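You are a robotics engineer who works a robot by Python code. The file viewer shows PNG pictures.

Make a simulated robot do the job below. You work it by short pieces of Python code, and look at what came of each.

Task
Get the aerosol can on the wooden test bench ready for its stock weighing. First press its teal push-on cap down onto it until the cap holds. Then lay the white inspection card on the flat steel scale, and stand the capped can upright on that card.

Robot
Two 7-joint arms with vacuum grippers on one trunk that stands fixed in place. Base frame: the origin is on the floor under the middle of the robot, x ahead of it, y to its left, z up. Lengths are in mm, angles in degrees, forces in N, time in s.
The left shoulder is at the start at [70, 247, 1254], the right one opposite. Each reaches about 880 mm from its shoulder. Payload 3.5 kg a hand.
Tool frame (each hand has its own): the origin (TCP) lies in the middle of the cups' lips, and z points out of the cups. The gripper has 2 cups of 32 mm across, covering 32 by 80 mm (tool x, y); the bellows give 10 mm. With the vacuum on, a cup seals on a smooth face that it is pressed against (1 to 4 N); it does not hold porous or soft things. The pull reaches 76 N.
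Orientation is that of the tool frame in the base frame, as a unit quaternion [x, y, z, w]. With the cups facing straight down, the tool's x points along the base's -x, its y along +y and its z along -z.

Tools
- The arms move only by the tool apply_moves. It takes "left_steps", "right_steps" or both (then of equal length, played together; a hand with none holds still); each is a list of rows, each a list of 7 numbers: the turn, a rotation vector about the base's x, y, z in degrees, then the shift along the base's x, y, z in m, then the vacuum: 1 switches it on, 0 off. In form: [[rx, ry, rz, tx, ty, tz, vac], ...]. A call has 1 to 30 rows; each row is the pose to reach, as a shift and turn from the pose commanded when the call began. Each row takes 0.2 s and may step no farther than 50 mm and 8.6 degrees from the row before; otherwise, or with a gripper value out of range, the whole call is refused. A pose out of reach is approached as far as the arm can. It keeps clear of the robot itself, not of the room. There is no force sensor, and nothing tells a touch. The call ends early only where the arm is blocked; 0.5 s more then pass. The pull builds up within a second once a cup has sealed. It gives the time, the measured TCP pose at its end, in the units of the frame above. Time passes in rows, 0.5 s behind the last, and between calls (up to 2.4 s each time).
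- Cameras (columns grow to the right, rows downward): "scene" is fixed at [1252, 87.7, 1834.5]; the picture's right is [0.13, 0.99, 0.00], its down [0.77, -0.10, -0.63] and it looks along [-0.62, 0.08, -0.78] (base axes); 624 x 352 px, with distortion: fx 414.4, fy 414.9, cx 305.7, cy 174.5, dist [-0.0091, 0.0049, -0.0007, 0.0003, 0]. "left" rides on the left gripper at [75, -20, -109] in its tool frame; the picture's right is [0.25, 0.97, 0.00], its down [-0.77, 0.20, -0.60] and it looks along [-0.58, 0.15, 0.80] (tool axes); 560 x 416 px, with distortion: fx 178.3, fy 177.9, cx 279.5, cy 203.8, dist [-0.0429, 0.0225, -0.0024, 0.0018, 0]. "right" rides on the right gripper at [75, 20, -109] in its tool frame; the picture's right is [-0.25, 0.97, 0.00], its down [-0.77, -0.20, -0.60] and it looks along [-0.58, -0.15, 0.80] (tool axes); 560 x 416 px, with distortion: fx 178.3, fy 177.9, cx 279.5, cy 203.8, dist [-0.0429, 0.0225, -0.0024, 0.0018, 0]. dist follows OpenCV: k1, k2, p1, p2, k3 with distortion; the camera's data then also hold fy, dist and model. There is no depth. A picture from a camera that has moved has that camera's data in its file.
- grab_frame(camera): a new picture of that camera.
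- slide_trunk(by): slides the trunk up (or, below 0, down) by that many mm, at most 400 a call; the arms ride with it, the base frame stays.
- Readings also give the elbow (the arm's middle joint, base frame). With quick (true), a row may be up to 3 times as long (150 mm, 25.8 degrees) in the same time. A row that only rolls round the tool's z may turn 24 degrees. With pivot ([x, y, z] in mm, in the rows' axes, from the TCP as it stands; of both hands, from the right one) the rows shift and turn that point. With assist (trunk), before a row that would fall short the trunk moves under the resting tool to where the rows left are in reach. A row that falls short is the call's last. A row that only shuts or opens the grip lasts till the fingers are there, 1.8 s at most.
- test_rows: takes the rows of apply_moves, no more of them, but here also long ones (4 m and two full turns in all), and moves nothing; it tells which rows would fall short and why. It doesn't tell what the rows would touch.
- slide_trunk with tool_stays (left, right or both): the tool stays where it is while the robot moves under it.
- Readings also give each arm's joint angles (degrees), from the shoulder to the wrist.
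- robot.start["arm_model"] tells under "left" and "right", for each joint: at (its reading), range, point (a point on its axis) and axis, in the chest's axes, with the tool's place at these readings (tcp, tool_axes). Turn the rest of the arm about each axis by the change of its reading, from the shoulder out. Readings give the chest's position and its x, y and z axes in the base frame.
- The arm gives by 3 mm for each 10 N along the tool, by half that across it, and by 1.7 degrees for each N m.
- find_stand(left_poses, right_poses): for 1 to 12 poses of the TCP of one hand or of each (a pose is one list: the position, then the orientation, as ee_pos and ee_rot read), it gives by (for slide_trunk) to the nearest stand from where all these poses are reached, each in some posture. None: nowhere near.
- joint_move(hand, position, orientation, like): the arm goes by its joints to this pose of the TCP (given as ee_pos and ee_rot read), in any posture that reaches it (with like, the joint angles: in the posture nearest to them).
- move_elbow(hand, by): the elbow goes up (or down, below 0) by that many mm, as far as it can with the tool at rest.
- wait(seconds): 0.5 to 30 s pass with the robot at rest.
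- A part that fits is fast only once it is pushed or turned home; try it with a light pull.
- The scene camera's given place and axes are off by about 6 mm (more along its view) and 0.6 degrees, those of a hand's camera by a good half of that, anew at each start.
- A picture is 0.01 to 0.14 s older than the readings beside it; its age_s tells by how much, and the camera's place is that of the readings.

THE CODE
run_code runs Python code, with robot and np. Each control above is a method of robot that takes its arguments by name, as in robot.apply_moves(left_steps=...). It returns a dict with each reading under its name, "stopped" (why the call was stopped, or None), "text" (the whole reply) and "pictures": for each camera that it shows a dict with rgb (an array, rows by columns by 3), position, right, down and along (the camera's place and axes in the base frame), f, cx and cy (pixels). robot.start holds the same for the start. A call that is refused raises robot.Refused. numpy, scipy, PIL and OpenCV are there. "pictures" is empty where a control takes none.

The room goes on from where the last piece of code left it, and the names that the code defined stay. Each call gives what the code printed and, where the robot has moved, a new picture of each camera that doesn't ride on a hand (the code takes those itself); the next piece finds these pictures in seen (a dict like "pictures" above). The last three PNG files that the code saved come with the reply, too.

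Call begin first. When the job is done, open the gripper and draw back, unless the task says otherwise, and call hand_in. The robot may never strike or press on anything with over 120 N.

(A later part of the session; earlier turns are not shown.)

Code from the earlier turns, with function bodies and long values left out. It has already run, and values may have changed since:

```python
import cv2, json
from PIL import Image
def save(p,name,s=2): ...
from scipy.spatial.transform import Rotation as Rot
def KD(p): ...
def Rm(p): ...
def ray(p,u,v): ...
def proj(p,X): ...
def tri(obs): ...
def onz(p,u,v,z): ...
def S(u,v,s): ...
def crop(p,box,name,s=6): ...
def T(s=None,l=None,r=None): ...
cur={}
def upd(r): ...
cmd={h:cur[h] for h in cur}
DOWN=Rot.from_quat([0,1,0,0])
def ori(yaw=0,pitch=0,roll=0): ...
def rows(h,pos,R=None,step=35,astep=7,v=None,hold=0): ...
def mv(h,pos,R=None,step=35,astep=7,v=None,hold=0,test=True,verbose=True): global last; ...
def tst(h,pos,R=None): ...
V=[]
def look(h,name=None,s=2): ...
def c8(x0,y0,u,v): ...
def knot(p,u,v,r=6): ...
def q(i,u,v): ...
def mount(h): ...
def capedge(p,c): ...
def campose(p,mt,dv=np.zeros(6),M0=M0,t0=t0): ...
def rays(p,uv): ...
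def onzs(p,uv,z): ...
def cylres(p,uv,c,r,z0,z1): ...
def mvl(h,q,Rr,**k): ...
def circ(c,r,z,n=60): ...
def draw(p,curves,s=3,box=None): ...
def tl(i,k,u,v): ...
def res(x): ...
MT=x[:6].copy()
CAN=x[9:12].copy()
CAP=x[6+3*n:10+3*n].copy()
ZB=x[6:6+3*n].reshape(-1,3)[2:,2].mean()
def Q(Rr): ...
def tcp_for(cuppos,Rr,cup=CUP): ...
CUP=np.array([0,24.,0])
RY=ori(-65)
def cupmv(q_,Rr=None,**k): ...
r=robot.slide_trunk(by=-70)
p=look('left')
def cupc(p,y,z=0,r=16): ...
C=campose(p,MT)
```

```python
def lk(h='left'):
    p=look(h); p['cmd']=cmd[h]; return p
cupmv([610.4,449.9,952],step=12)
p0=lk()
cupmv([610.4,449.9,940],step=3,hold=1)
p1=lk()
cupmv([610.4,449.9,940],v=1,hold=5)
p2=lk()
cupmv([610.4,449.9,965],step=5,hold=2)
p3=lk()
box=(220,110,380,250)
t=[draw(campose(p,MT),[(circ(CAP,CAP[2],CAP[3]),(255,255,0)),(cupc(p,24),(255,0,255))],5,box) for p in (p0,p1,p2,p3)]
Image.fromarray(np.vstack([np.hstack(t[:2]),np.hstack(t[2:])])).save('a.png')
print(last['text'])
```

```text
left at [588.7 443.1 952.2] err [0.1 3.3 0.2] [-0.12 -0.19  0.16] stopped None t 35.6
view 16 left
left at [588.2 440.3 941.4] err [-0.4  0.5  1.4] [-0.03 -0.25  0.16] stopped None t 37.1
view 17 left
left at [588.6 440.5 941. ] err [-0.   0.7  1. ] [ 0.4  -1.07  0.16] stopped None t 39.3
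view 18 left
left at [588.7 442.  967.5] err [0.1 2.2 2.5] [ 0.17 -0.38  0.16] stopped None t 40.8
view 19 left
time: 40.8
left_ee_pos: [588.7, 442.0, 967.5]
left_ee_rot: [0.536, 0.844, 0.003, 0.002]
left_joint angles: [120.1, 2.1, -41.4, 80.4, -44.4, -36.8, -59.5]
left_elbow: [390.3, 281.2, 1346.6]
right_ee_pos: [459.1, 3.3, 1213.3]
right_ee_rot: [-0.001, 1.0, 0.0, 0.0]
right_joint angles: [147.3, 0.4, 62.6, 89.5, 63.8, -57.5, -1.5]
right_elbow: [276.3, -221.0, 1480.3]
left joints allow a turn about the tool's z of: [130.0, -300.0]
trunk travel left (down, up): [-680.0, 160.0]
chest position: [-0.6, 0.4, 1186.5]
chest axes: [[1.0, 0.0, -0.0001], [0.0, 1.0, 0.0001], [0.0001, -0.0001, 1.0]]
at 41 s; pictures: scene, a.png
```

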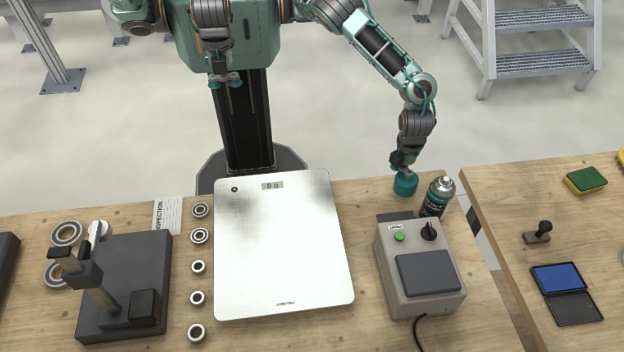

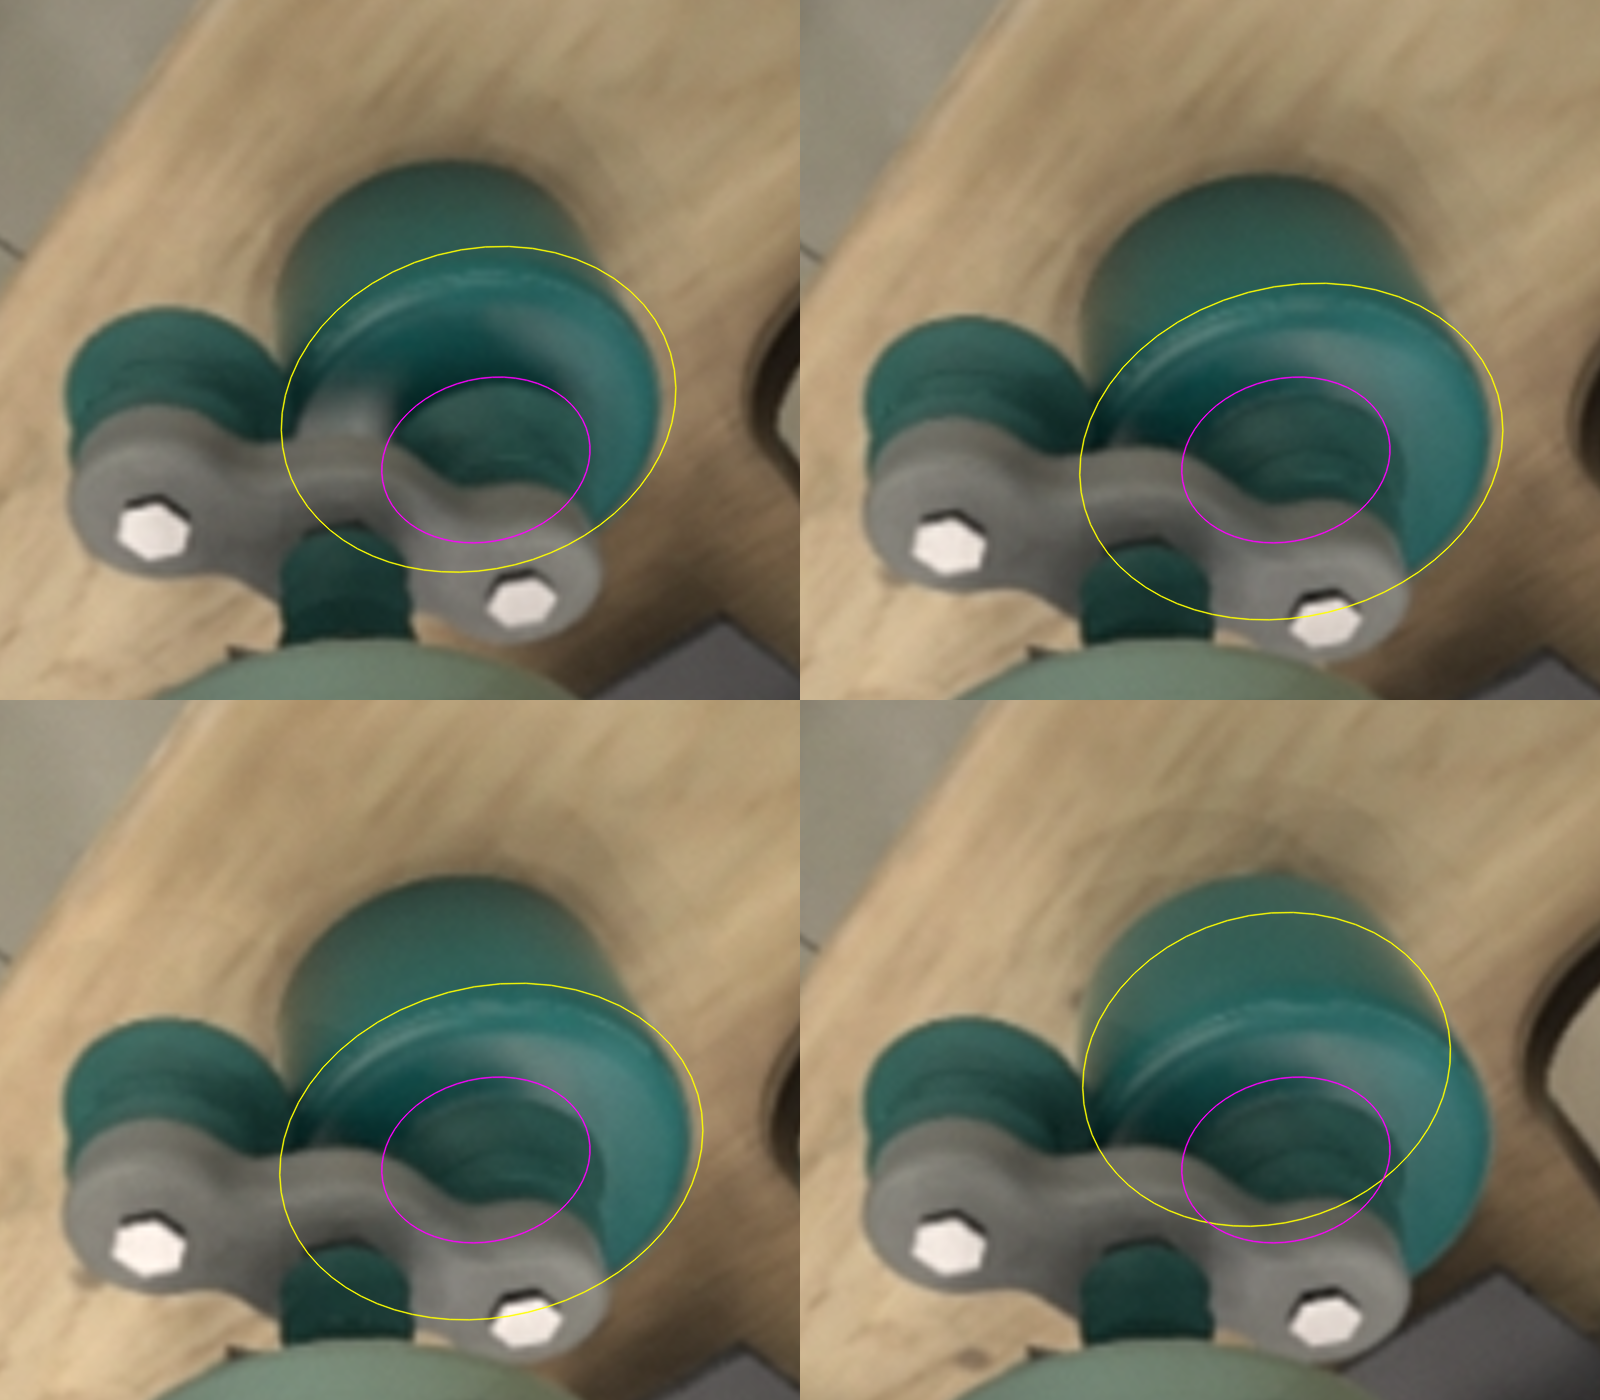

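```python
cupmv([610.4,449.9,1150],step=25)
cupmv([692,507,1230],step=25,hold=2); pa=lk()
cupmv([692,507,1125],step=20,hold=2); pb=lk()
def capmodel(p,c,tilt=(0,0),r=31.7,h=44.5):
    Rt=Rot.from_rotvec([tilt[0],tilt[1],0],degrees=True)
    out=[]
    for z in (2,h):
        X=Rt.apply(circ([0,0],r,z))+c
        out.append((p['cmd'][1].apply(X)+p['cmd'][0],(255,255,0)))
    return out
box=(230,60,390,250)
t=[draw(campose(p,MT),capmodel(p,np.array([0,24,-4.5]))+[(circ(CAN,7,CAN[2]),(255,0,0)),(circ(CAN,32,ZB),(255,0,0)),(circ(CAN,32,1026),(255,0,0))],6,box) for p in (pa,pb)]
Image.fromarray(np.hstack(t)).save('a.png')
```

```text
left at [ 587.5  442.3 1151.3] err [-1.1  2.5  1.3] [ 0.17 -0.38  0.16] stopped None t 43.0
left at [ 672.9  498.6 1232.5] err [2.7 1.7 2.5] [-0.09 -0.35 -0.25] stopped None t 45.4
view 20 left
left at [ 670.3  498.  1125.6] err [0.1 1.1 0.6] [-0.06 -0.1  -0.09] stopped None t 47.8
view 21 left
at 48 s; pictures: scene, a.png
```

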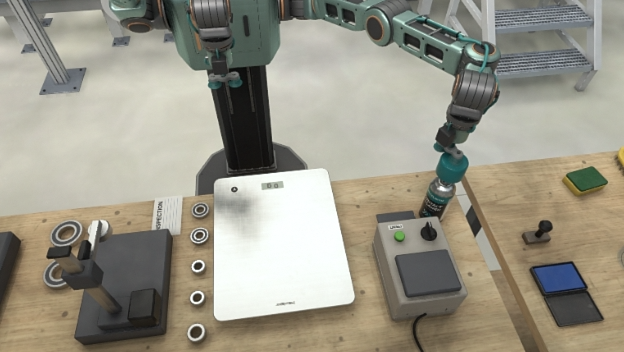

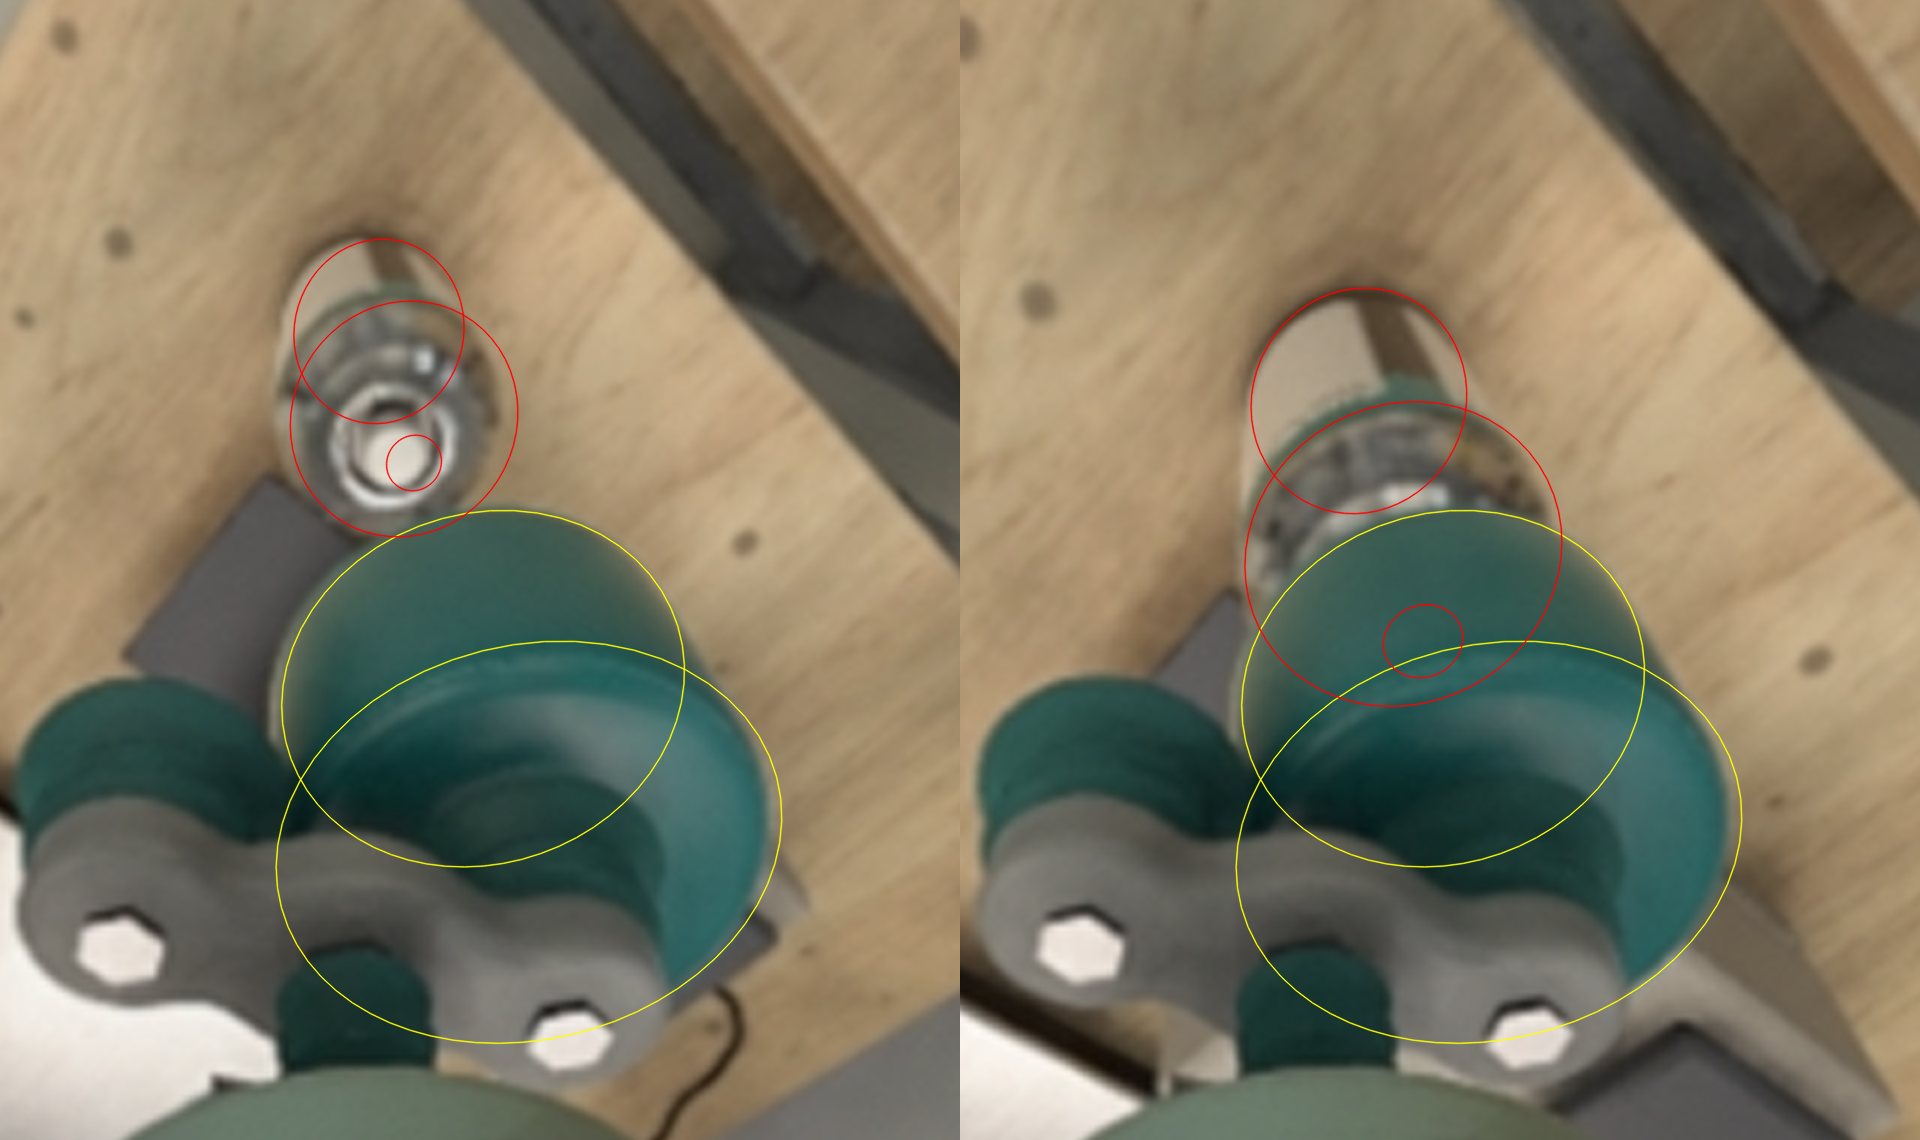

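```python
cmd['right']=(np.array([458.8,3.6,1213.6]),DOWN)
for yaw,dist in [(52,300),(52,270),(45,280),(40,280)]:
    Rr=ori(yaw,-78); cam=np.array([692-dist*np.cos(np.radians(yaw)),507-dist*np.sin(np.radians(yaw)),1040]); tp=cam-Rr.apply([75,20,-109])
    print(yaw,dist,tp); tst('right',tp,Rr)
print(cur['left'][0],last['left_elbow'])
```

```text
52 300 [ 598.3   354.59 1090.7 ]
every row is in reach
52 270 [ 616.77  378.23 1090.7 ]
every row is in reach
45 280 [ 594.57  381.28 1090.7 ]
right hand would fall short: row 11 (row 11: the arm would meet the robot's body; short by 11.0 mm and 2.0 degrees; no clear posture reaches the last pose from here; it does with the tool turned by [2.0, 2.0, 15.0] degrees about the base axes; with assist the robot looks for a place from which the rows are in reach)
40 280 [ 583.98  390.25 1090.7 ]
right hand would fall short: row 9, 13 (row 9: the arm would meet the robot's body; short by 22.0 mm and 4.0 degrees; no clear posture reaches the last pose from here; it does with the tool turned by [2.0, 2.0, 15.0] degrees about the base axes; with assist the robot looks for a place from which the rows are in reach)
[ 670.3  498.  1125.6] [376.7, 411.8, 1291.4]
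at 48 s; pictures: scene
```

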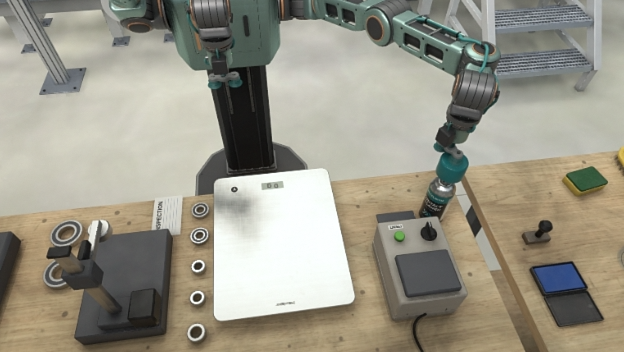

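```python
yaw,dist=55,280
Rr=ori(yaw,-78); cam=np.array([692-dist*np.cos(np.radians(yaw)),507-dist*np.sin(np.radians(yaw)),1040]); tp=cam-Rr.apply([75,20,-109])
pr=mvl('right',tp,Rr,step=30)
print(last['text'])
save(pr,'a.png',3)
```

```text
right at [ 616.4  366.7 1090.6] err [-1.5  0.4 -0.1] [-0.18  0.08  0.21] stopped None t 51.4
view 22 right
time: 51.4
left_ee_pos: [670.8, 498.3, 1125.3]
left_ee_rot: [0.538, 0.843, 0.0, 0.002]
left_joint angles: [113.4, 25.9, -13.2, 22.8, -54.1, -86.8, -39.8]
left_elbow: [373.3, 410.5, 1299.6]
right_ee_pos: [616.4, 366.7, 1090.6]
right_ee_rot: [-0.361, 0.69, 0.291, 0.557]
right_joint angles: [99.6, -23.7, 61.0, 55.4, 0.4, 17.9, -57.9]
right_elbow: [387.3, -79.7, 1236.4]
right joints allow a turn about the tool's z of: [130.0, -110.0]
trunk travel left (down, up): [-693.0, 147.0]
chest position: [-0.3, 0.9, 1198.5]
chest axes: [[1.0, 0.0, -0.0004], [0.0, 1.0, -0.0003], [0.0004, 0.0003, 1.0]]
at 51 s; pictures: scene, a.png
```

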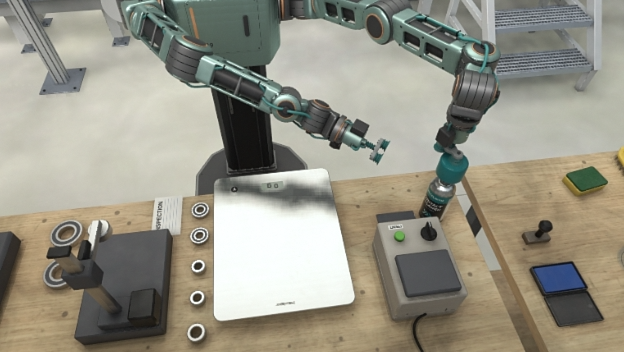

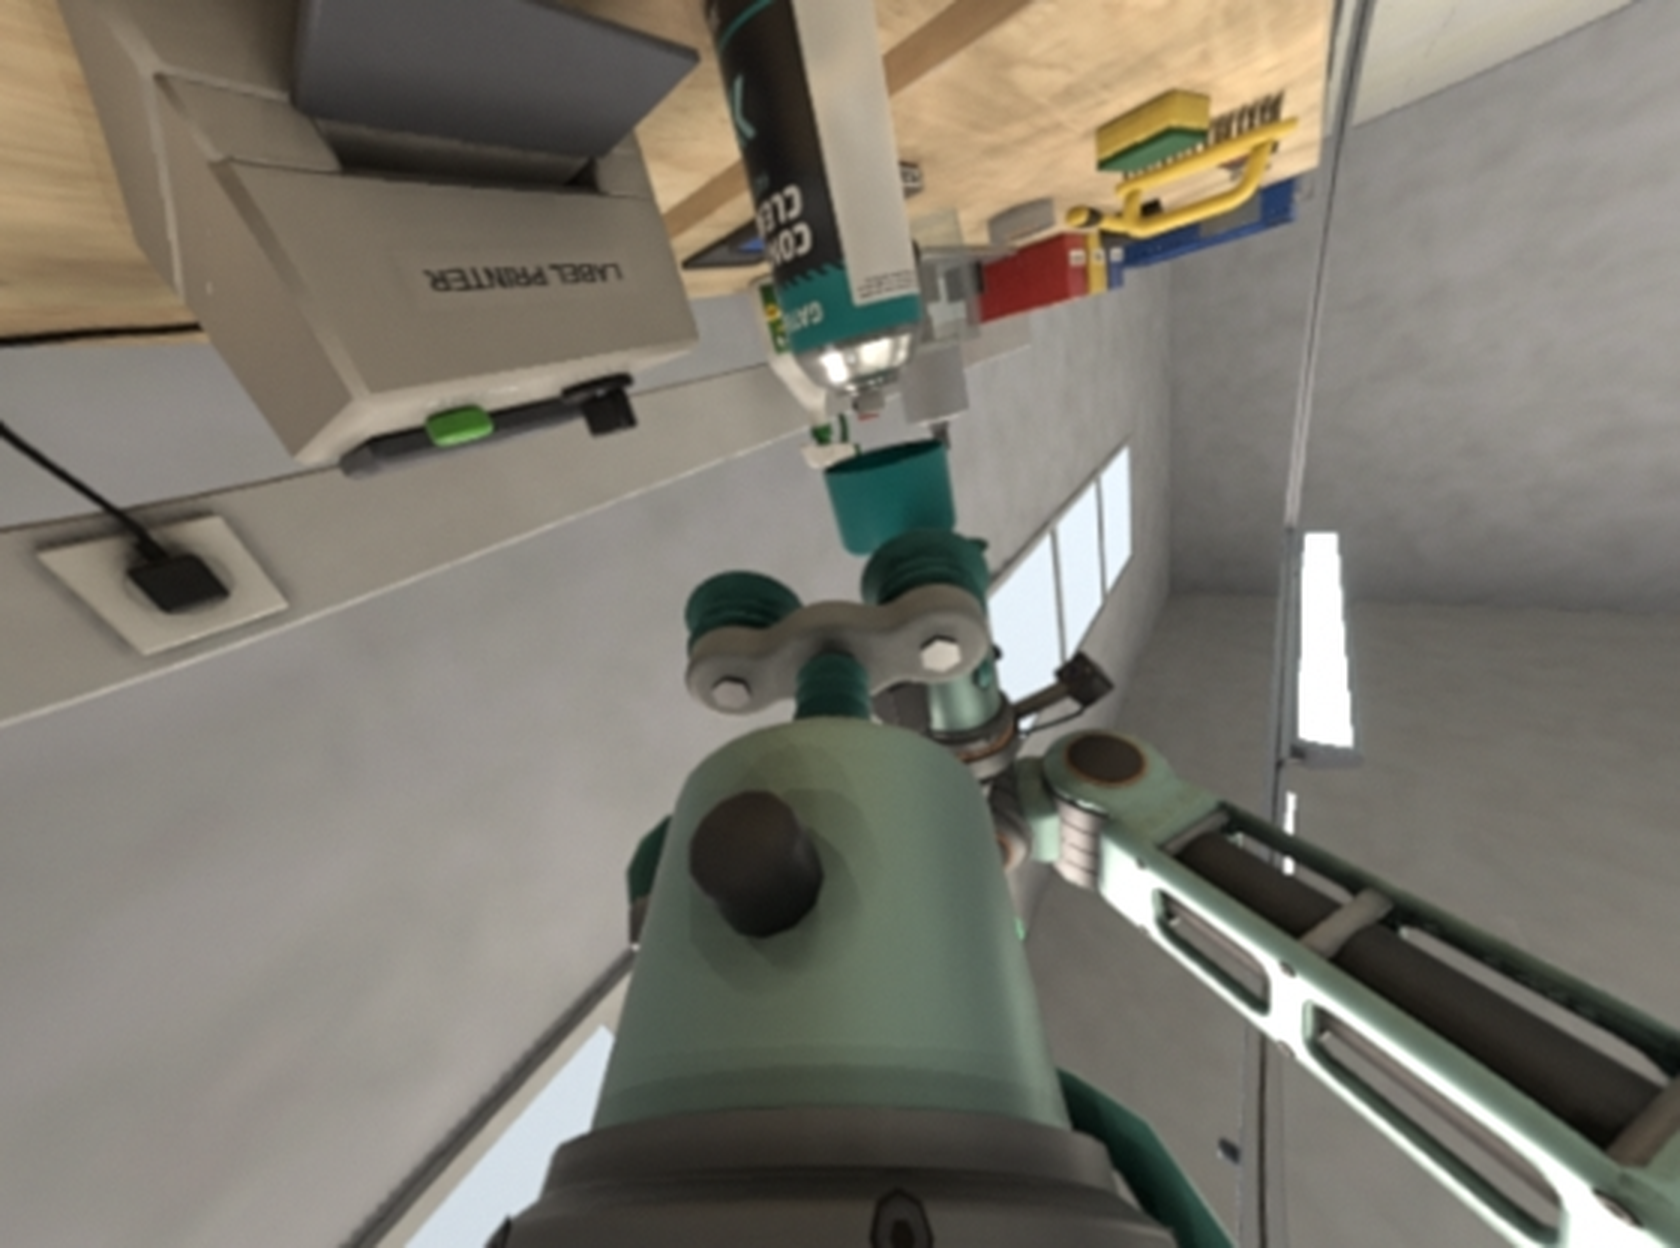

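```python
def rect(p,c,z0,z1,w=55,s=7,grid=True):
    d=np.array(c[:2])-p['position'][:2]; d/=np.linalg.norm(d); e=np.array([d[1],-d[0]])  # right as seen
    us=np.arange(-w,w,1/s); zs=np.arange(z1,z0,-1/s); U,Z=np.meshgrid(us,zs)
    X=np.stack([c[0]+U*e[0],c[1]+U*e[1],Z],-1).reshape(-1,3)
    K,D=KD(p); Xc=(X-p['position'])@Rm(p); x=Xc[:,0]/Xc[:,2];y=Xc[:,1]/Xc[:,2]; r2=x*x+y*y
    f=1+D[0]*r2+D[1]*r2*r2; xd=x*f+2*D[2]*x*y+D[3]*(r2+2*x*x); yd=y*f+D[2]*(r2+2*y*y)+2*D[3]*x*y
    mu=(K[0,0]*xd+K[0,2]).reshape(U.shape).astype(np.float32); mv_=(K[1,1]*yd+K[1,2]).reshape(U.shape).astype(np.float32)
    im=cv2.remap(p['rgb'],mu,mv_,cv2.INTER_CUBIC)
    raw=im.copy()
    if grid:
        for z in range(int(np.ceil(z0/10)*10),int(z1),10):
            yy=int((z1-z)*s); cv2.line(im,(0,yy),(25,yy),(255,0,0),1); cv2.line(im,(im.shape[1]-25,yy),(im.shape[1],yy),(255,0,0),1); cv2.putText(im,str(z),(28,yy+4),0,0.45,(255,0,0),1)
        for u in range(-50,51,10):
            xx=int((u+w)*s); cv2.line(im,(xx,0),(xx,20),(255,0,0),1);cv2.line(im,(xx,im.shape[0]-20),(xx,im.shape[0]),(255,0,0),1)
    return im,raw,e
cupmv([692,507,1092],step=8,hold=2)
pl=lk(); pr=look('right')
im,raw,e=rect(pr,CAN,980,1120); print(e)
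C=campose(pl,MT); im2,raw2,e2=rect(C,CAN,880,1020); print(e2)
Image.fromarray(np.hstack([im,im2])).save('a.png')
Image.fromarray(draw(C,capmodel(pl,np.array([0,24,-4.5]))+[(circ(CAN,32,ZB),(255,0,0)),(circ(CAN,32,1026),(255,0,0))],7,(240,80,380,230))).save('b.png')
```

```text
left at [ 672.2  499.2 1092.7] err [2.  2.3 0.7] [-0.12 -0.19 -0.09] stopped None t 52.9
view 23 left
view 24 right
[ 0.82 -0.57]
[-0.52 -0.85]
at 53 s; pictures: scene, a.png, b.png
```

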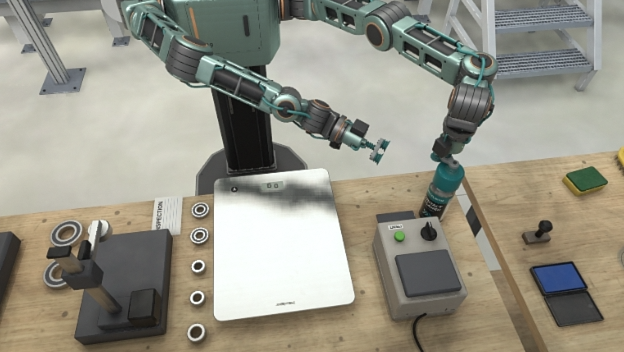

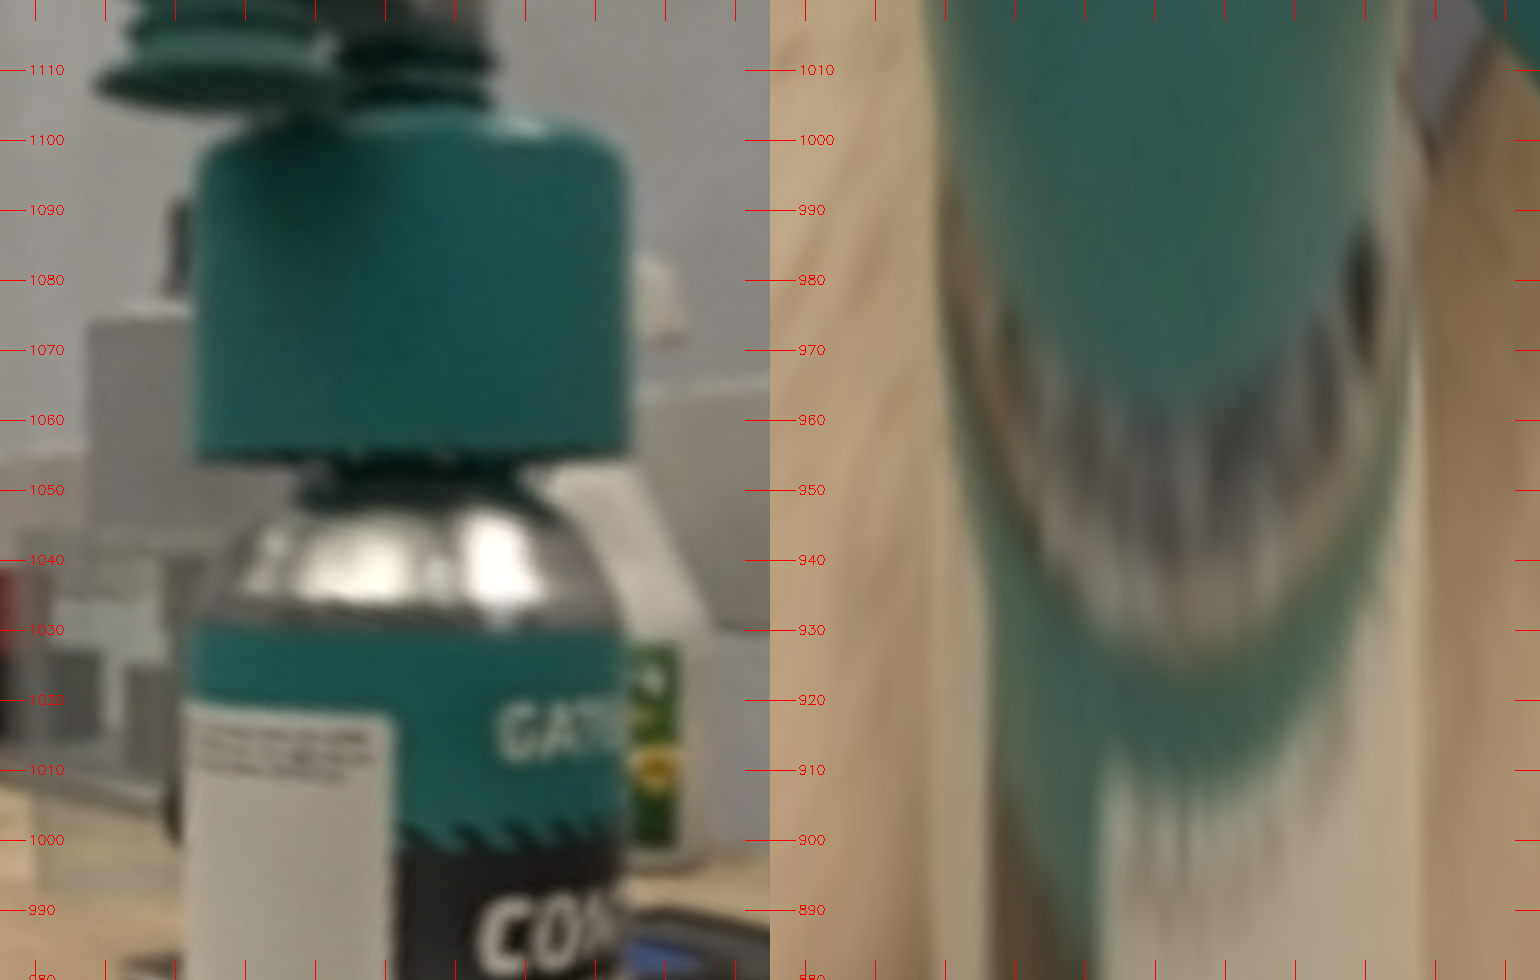

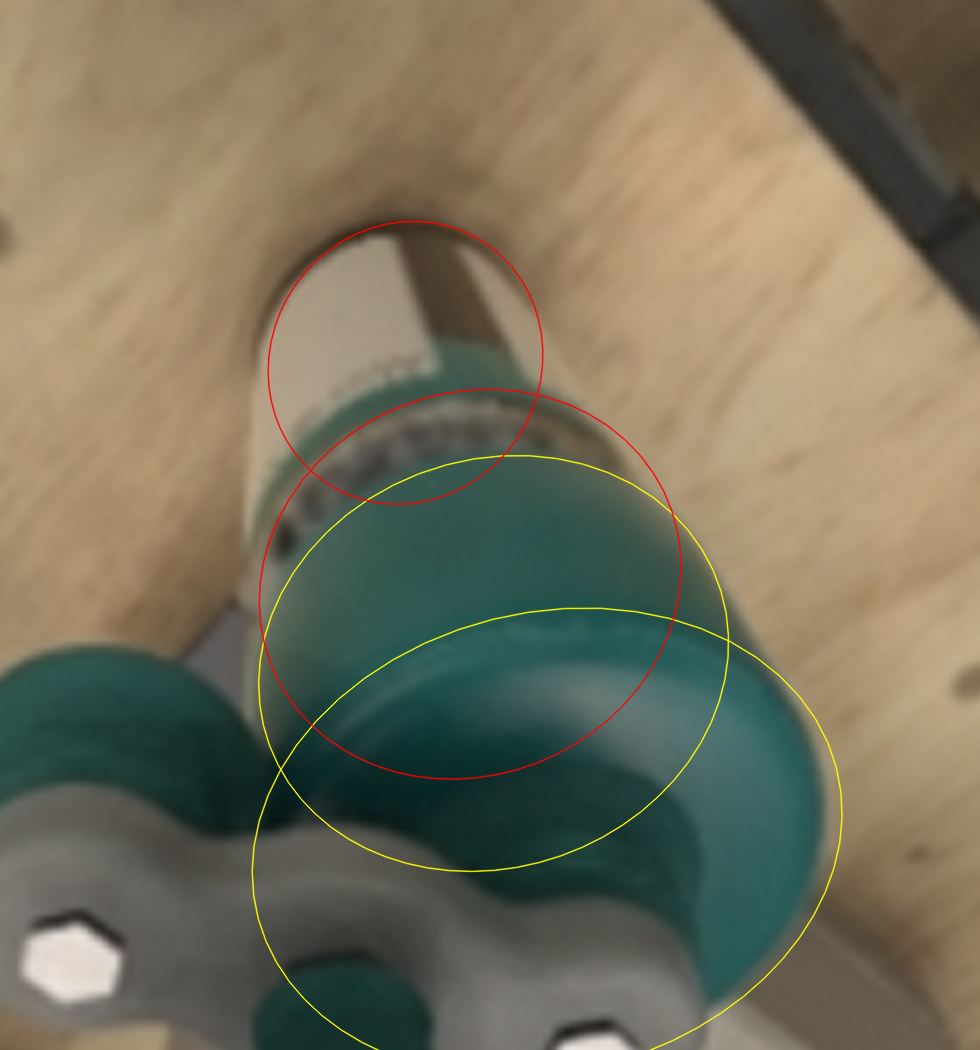

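```python
XY=[690.5,506.4]
def step(z,**k):
    cupmv(XY+[z],**{**dict(step=2,hold=2),**k})
    pl=lk(); pr=look('right')
    im,raw,e=rect(pr,CAN,990,1115,s=5)
    b=draw(campose(pl,MT),[],4,(243,85,380,241))[:im.shape[0],:im.shape[1]]
    o=np.zeros_like(im); o[:b.shape[0],:b.shape[1]]=b
    return np.vstack([im,o])
t=[step(z) for z in (1088,1082,1077)]
Image.fromarray(np.hstack(t)).save('a.png')
```

```text
left at [ 668.7  497.7 1088.5] err [-0.   1.4  0.5] [-0.12 -0.19 -0.09] stopped None t 54.1
view 25 left
view 26 right
left at [ 668.9  498.4 1083.1] err [0.2 2.1 1.1] [-0.12 -0.19 -0.09] stopped None t 55.2
view 27 left
view 28 right
left at [ 669.4  497.5 1077.5] err [0.7 1.2 0.5] [-0.12 -0.19 -0.09] stopped None t 56.3
view 29 left
view 30 right
at 56 s; pictures: scene, a.png
```

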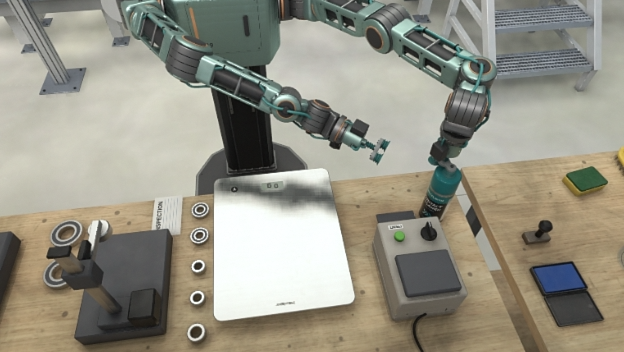

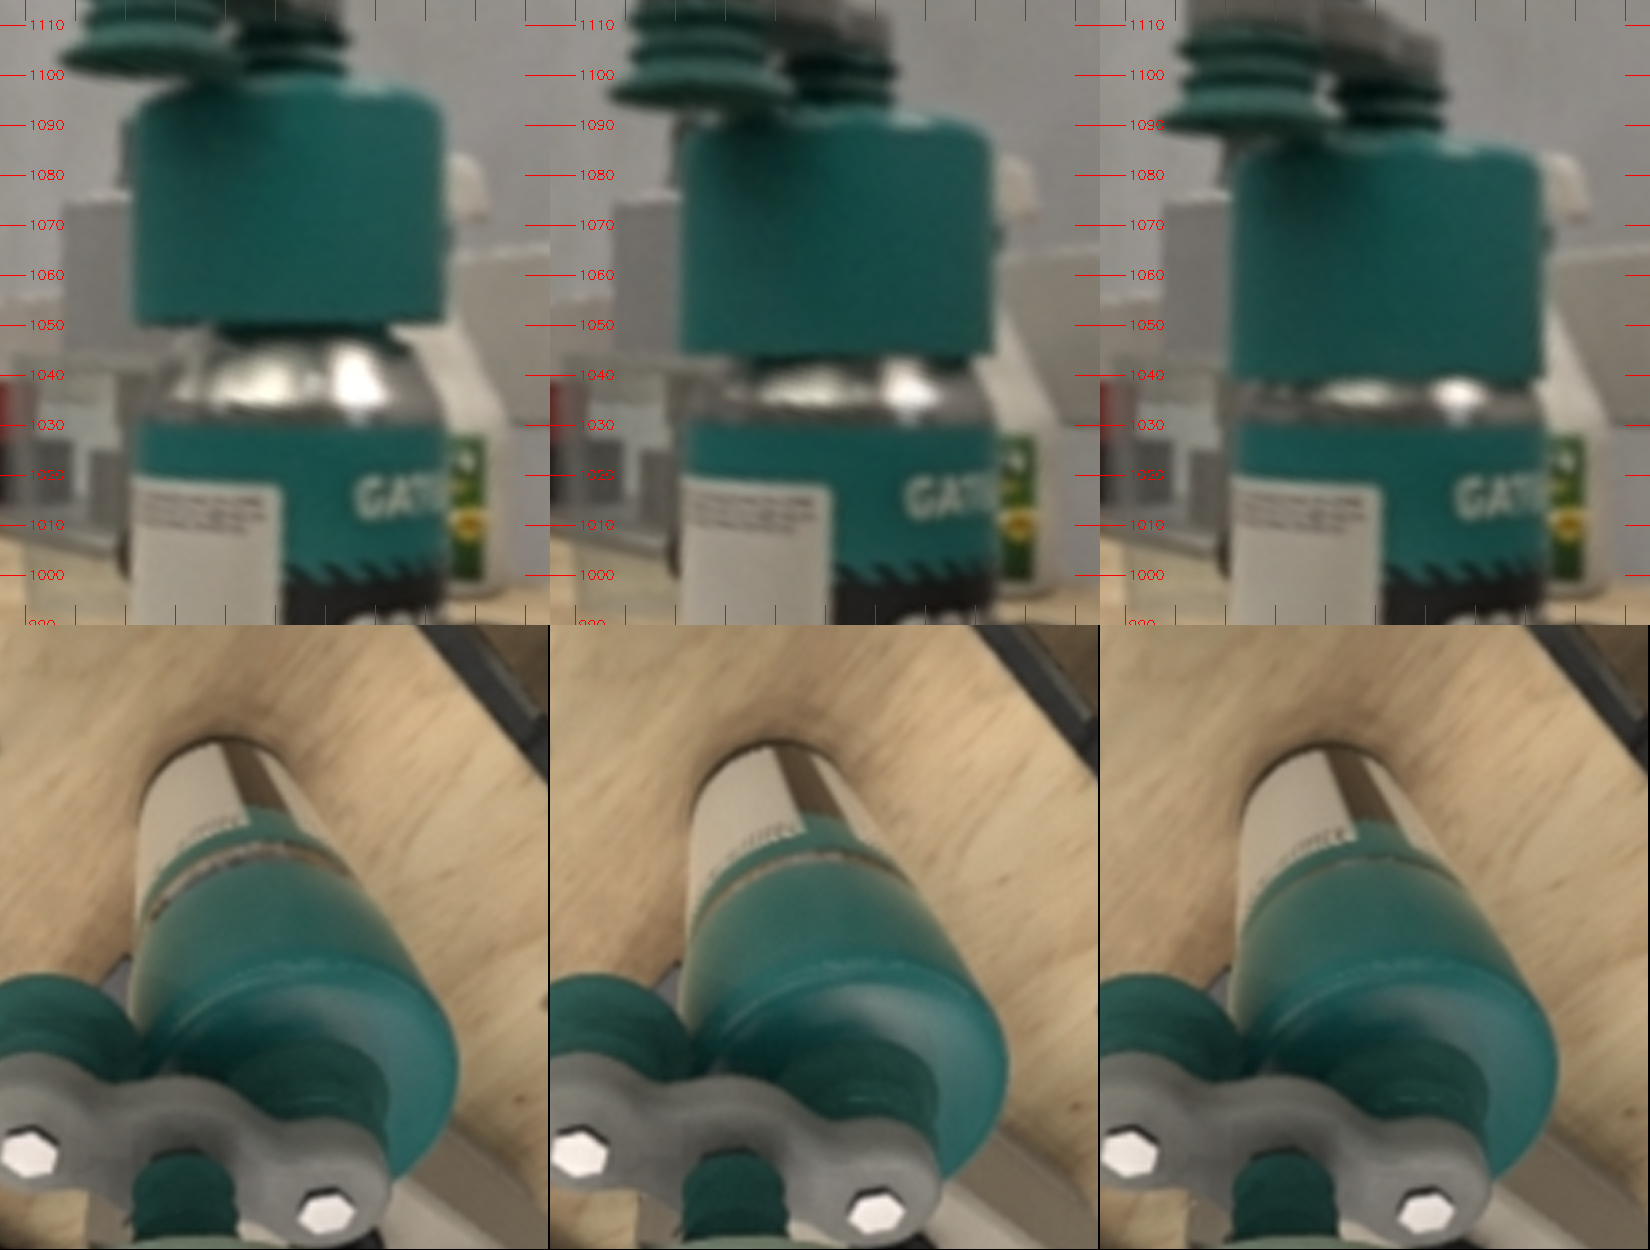

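```python
t=[step(z) for z in (1073,1069,1065)]
Image.fromarray(np.hstack(t)).save('a.png')
```

```text
left at [ 669.7  498.2 1074.3] err [1.  1.9 1.3] [-0.12 -0.19 -0.09] stopped None t 57.4
view 31 left
view 32 right
left at [ 669.3  498.1 1074. ] err [0.6 1.8 5. ] [-0.09 -0.35 -0.25] stopped None t 58.2
view 33 left
view 34 right
left at [ 668.6  497.7 1073.6] err [-0.1  1.4  8.6] [-0.11 -0.61 -0.25] stopped None t 59.1
view 35 left
view 36 right
at 59 s; pictures: scene, a.png
```

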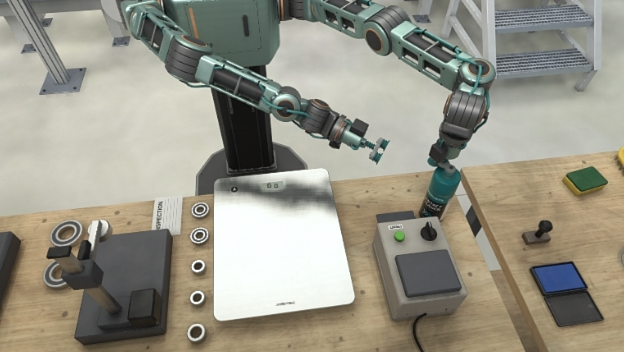

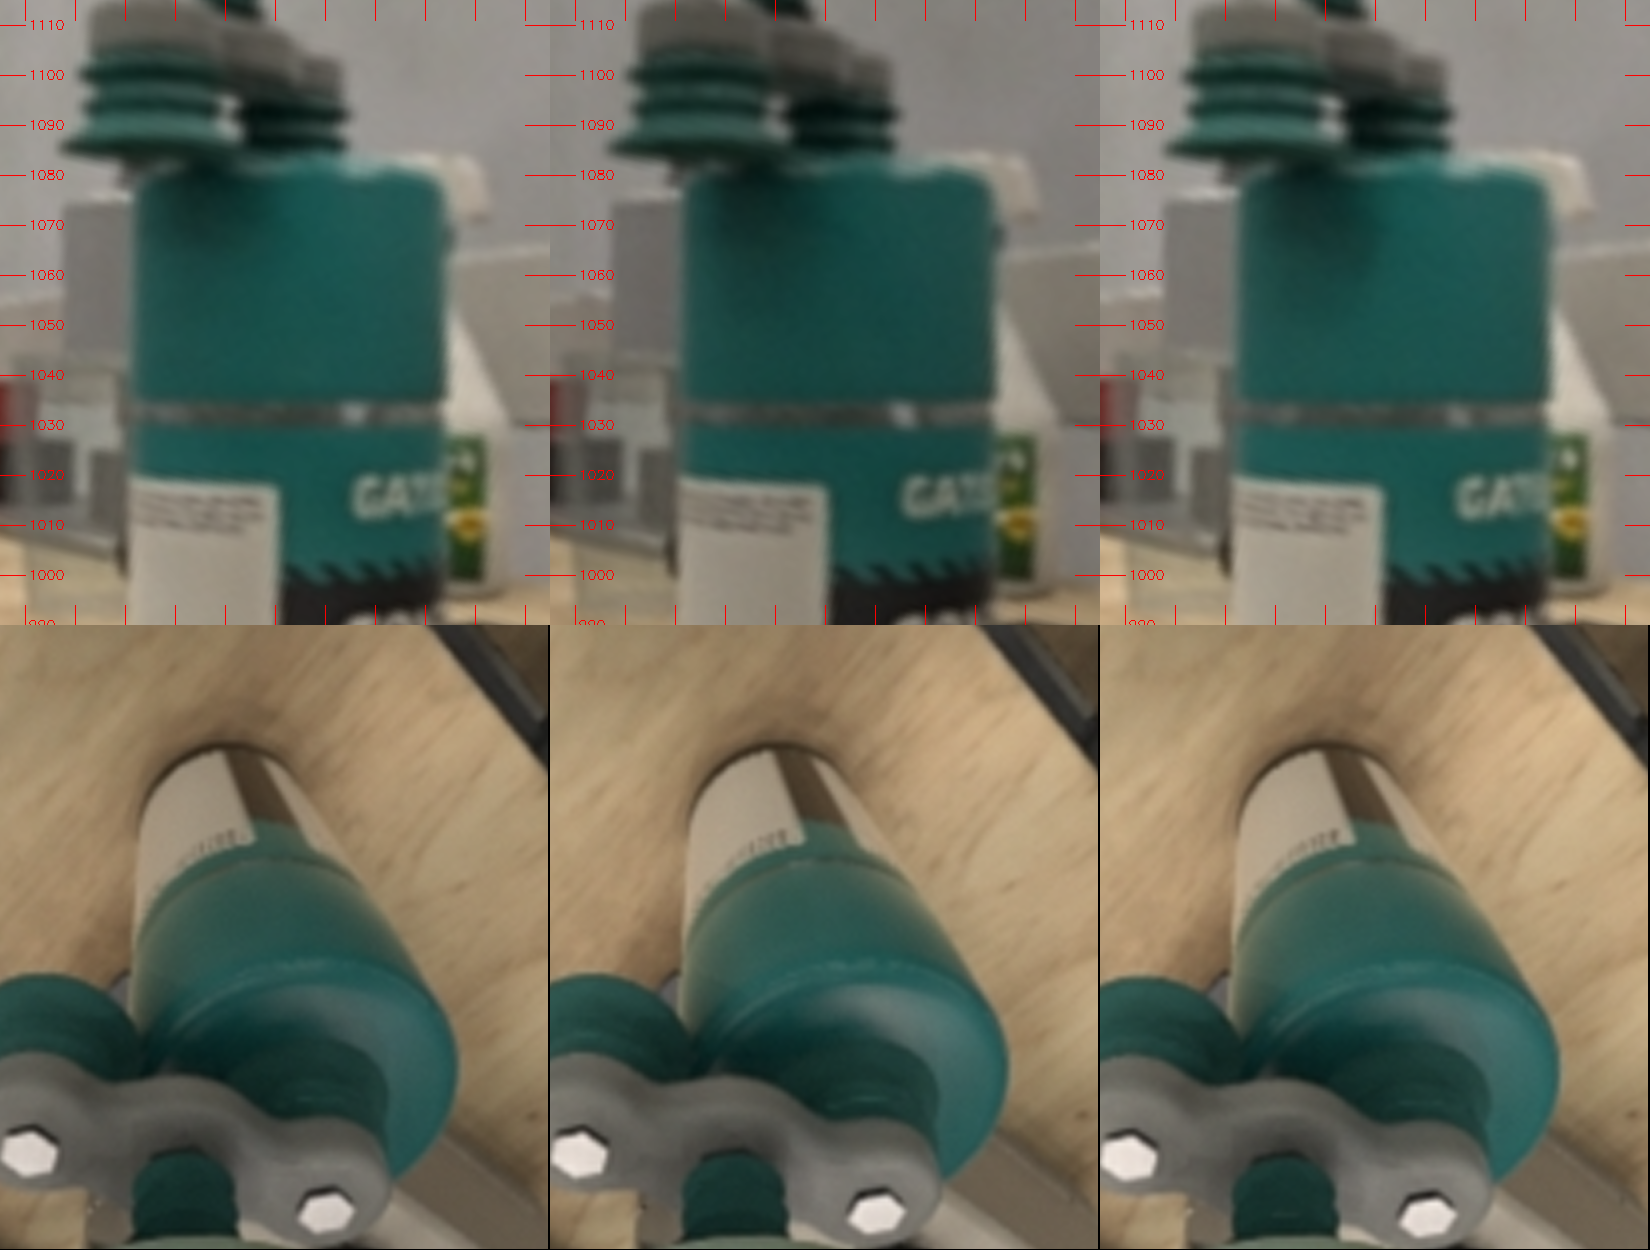

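```python
t=[]
for z in (1062,1059,1056):
    t.append(step(z,step=1.5))
    if cur['left'][0][2]<1071.3 or last['stopped']: break
Image.fromarray(np.hstack(t)).save('a.png')
```

```text
left at [ 668.8  496.7 1071.3] err [0.1 0.4 9.3] [ 0.08 -0.73 -0.19] stopped None t 60.3
view 37 left
view 38 right
left at [ 669.2  495.8 1070.3] err [ 0.5 -0.5 11.3] [-0.02 -0.67 -0.19] stopped None t 61.2
view 39 left
view 40 right
at 61 s; pictures: scene, a.png
```

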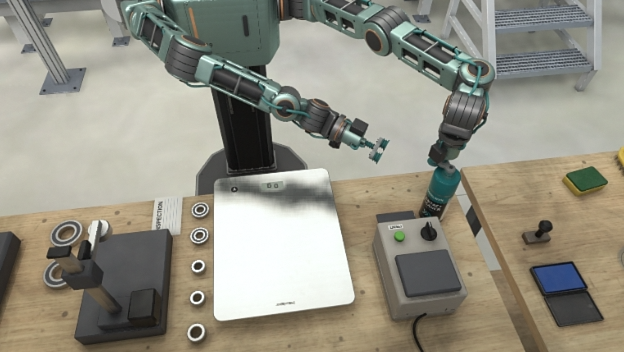

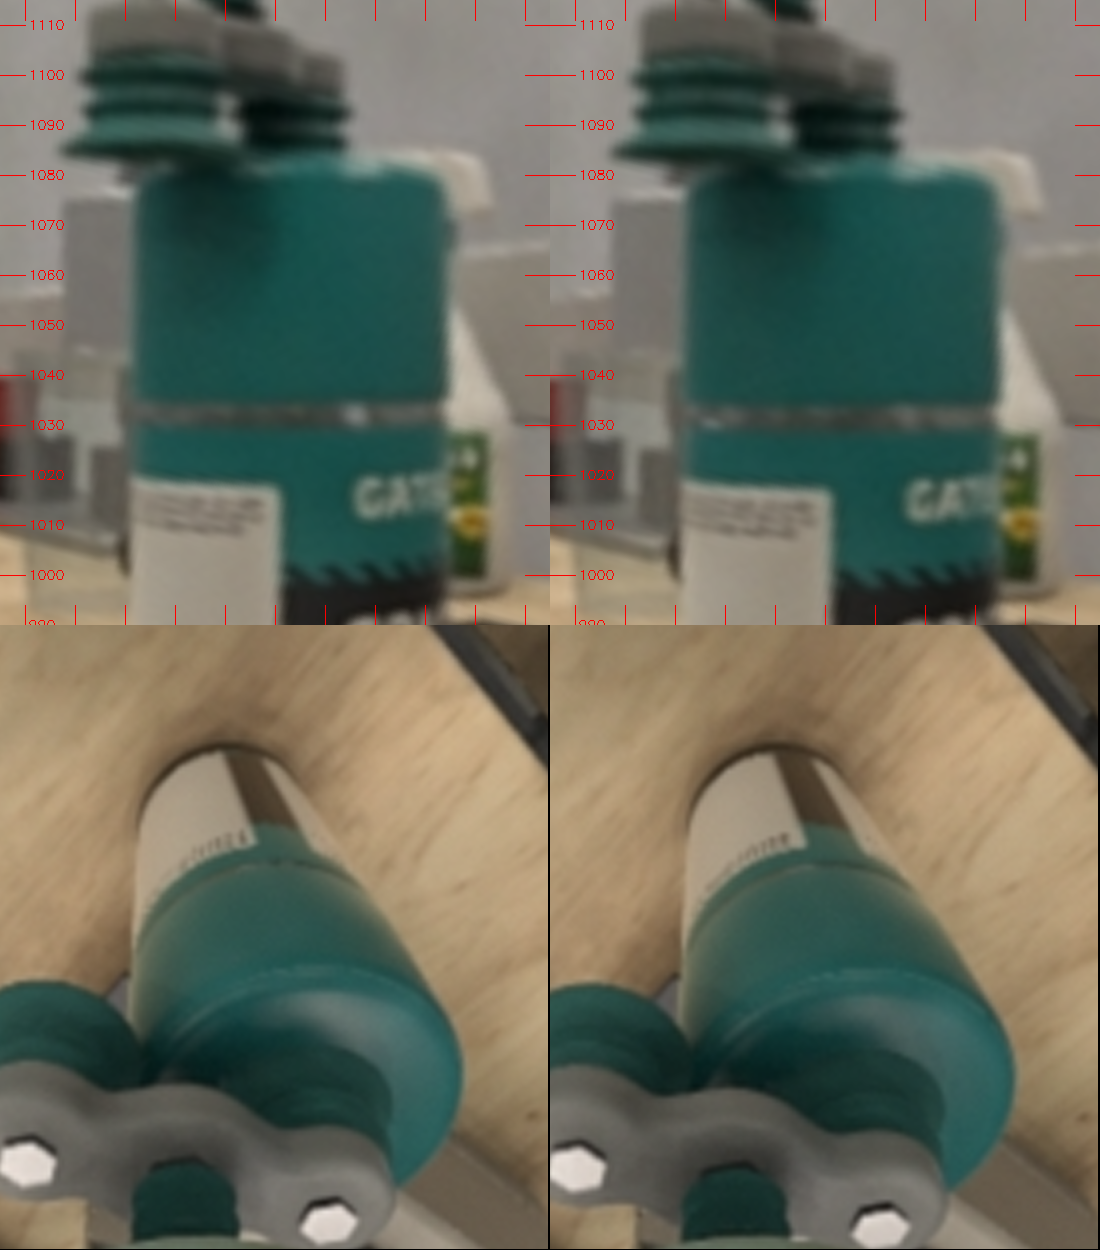

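```python
def gap(pr):
    _,raw,_=rect(pr,CAN,1020,1045,s=10,grid=False); raw=raw.astype(float)
    out=[]
    for a,b in [(340,480),(500,640),(660,720),(790,860)]:
        pf=(raw[:,a:b,0]).mean(1); z=1045-np.arange(len(pf))/10
        top=pf[:40].mean(); bot=pf[-90:-60].mean(); pk=pf[60:170].max()
        i0=np.argmax(pf>(top+pk)/2); i1=170+20-np.argmax(pf[:190][::-1]>(bot+pk)/2)
        out.append((round(z[i0]-z[i1],1),round(pk)))
    return out
for i in (30,32,34,36,38,40): print(i,gap(V[i]))
t=[]
for z in (1056,1053,1050):
    t.append(step(z,step=1.5)); print(gap(V[-1]))
    if cur['left'][0][2]-z>18 or last['stopped']: break
Image.fromarray(np.hstack(t)).save('a.png')
```

```text
30 [(np.float64(7.3), 93), (np.float64(5.1), 145), (np.float64(6.1), 207), (np.float64(6.3), 106)]
32 [(np.float64(4.7), 70), (np.float64(5.1), 58), (np.float64(4.8), 99), (np.float64(4.5), 91)]
34 [(np.float64(4.6), 62), (np.float64(5.1), 50), (np.float64(4.9), 94), (np.float64(4.6), 82)]
36 [(np.float64(4.7), 71), (np.float64(4.7), 62), (np.float64(5.0), 85), (np.float64(4.6), 88)]
38 [(np.float64(4.7), 70), (np.float64(4.6), 61), (np.float64(4.5), 93), (np.float64(4.6), 86)]
40 [(np.float64(4.5), 70), (np.float64(4.6), 58), (np.float64(4.7), 79), (np.float64(4.5), 85)]
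left at [ 668.5  496.5 1068. ] err [-0.2  0.2 12. ] [ 0.08 -0.73 -0.19] stopped None t 62.1
view 41 left
view 42 right
[(np.float64(4.6), 75), (np.float64(4.6), 67), (np.float64(4.7), 90), (np.float64(4.5), 92)]
left at [ 669.9  495.9 1068.1] err [ 1.2 -0.4 15.1] [-0.04 -0.92 -0.09] stopped None t 63.0
view 43 left
view 44 right
[(np.float64(4.4), 74), (np.float64(4.5), 60), (np.float64(4.7), 91), (np.float64(4.4), 90)]
left at [ 666.9  496.2 1065.7] err [-1.8 -0.1 15.7] [ 0.05 -0.98 -0.09] stopped None t 63.9
view 45 left
view 46 right
[(np.float64(4.2), 72), (np.float64(4.0), 68), (np.float64(4.2), 100), (np.float64(4.1), 93)]
at 64 s; pictures: scene, a.png
```

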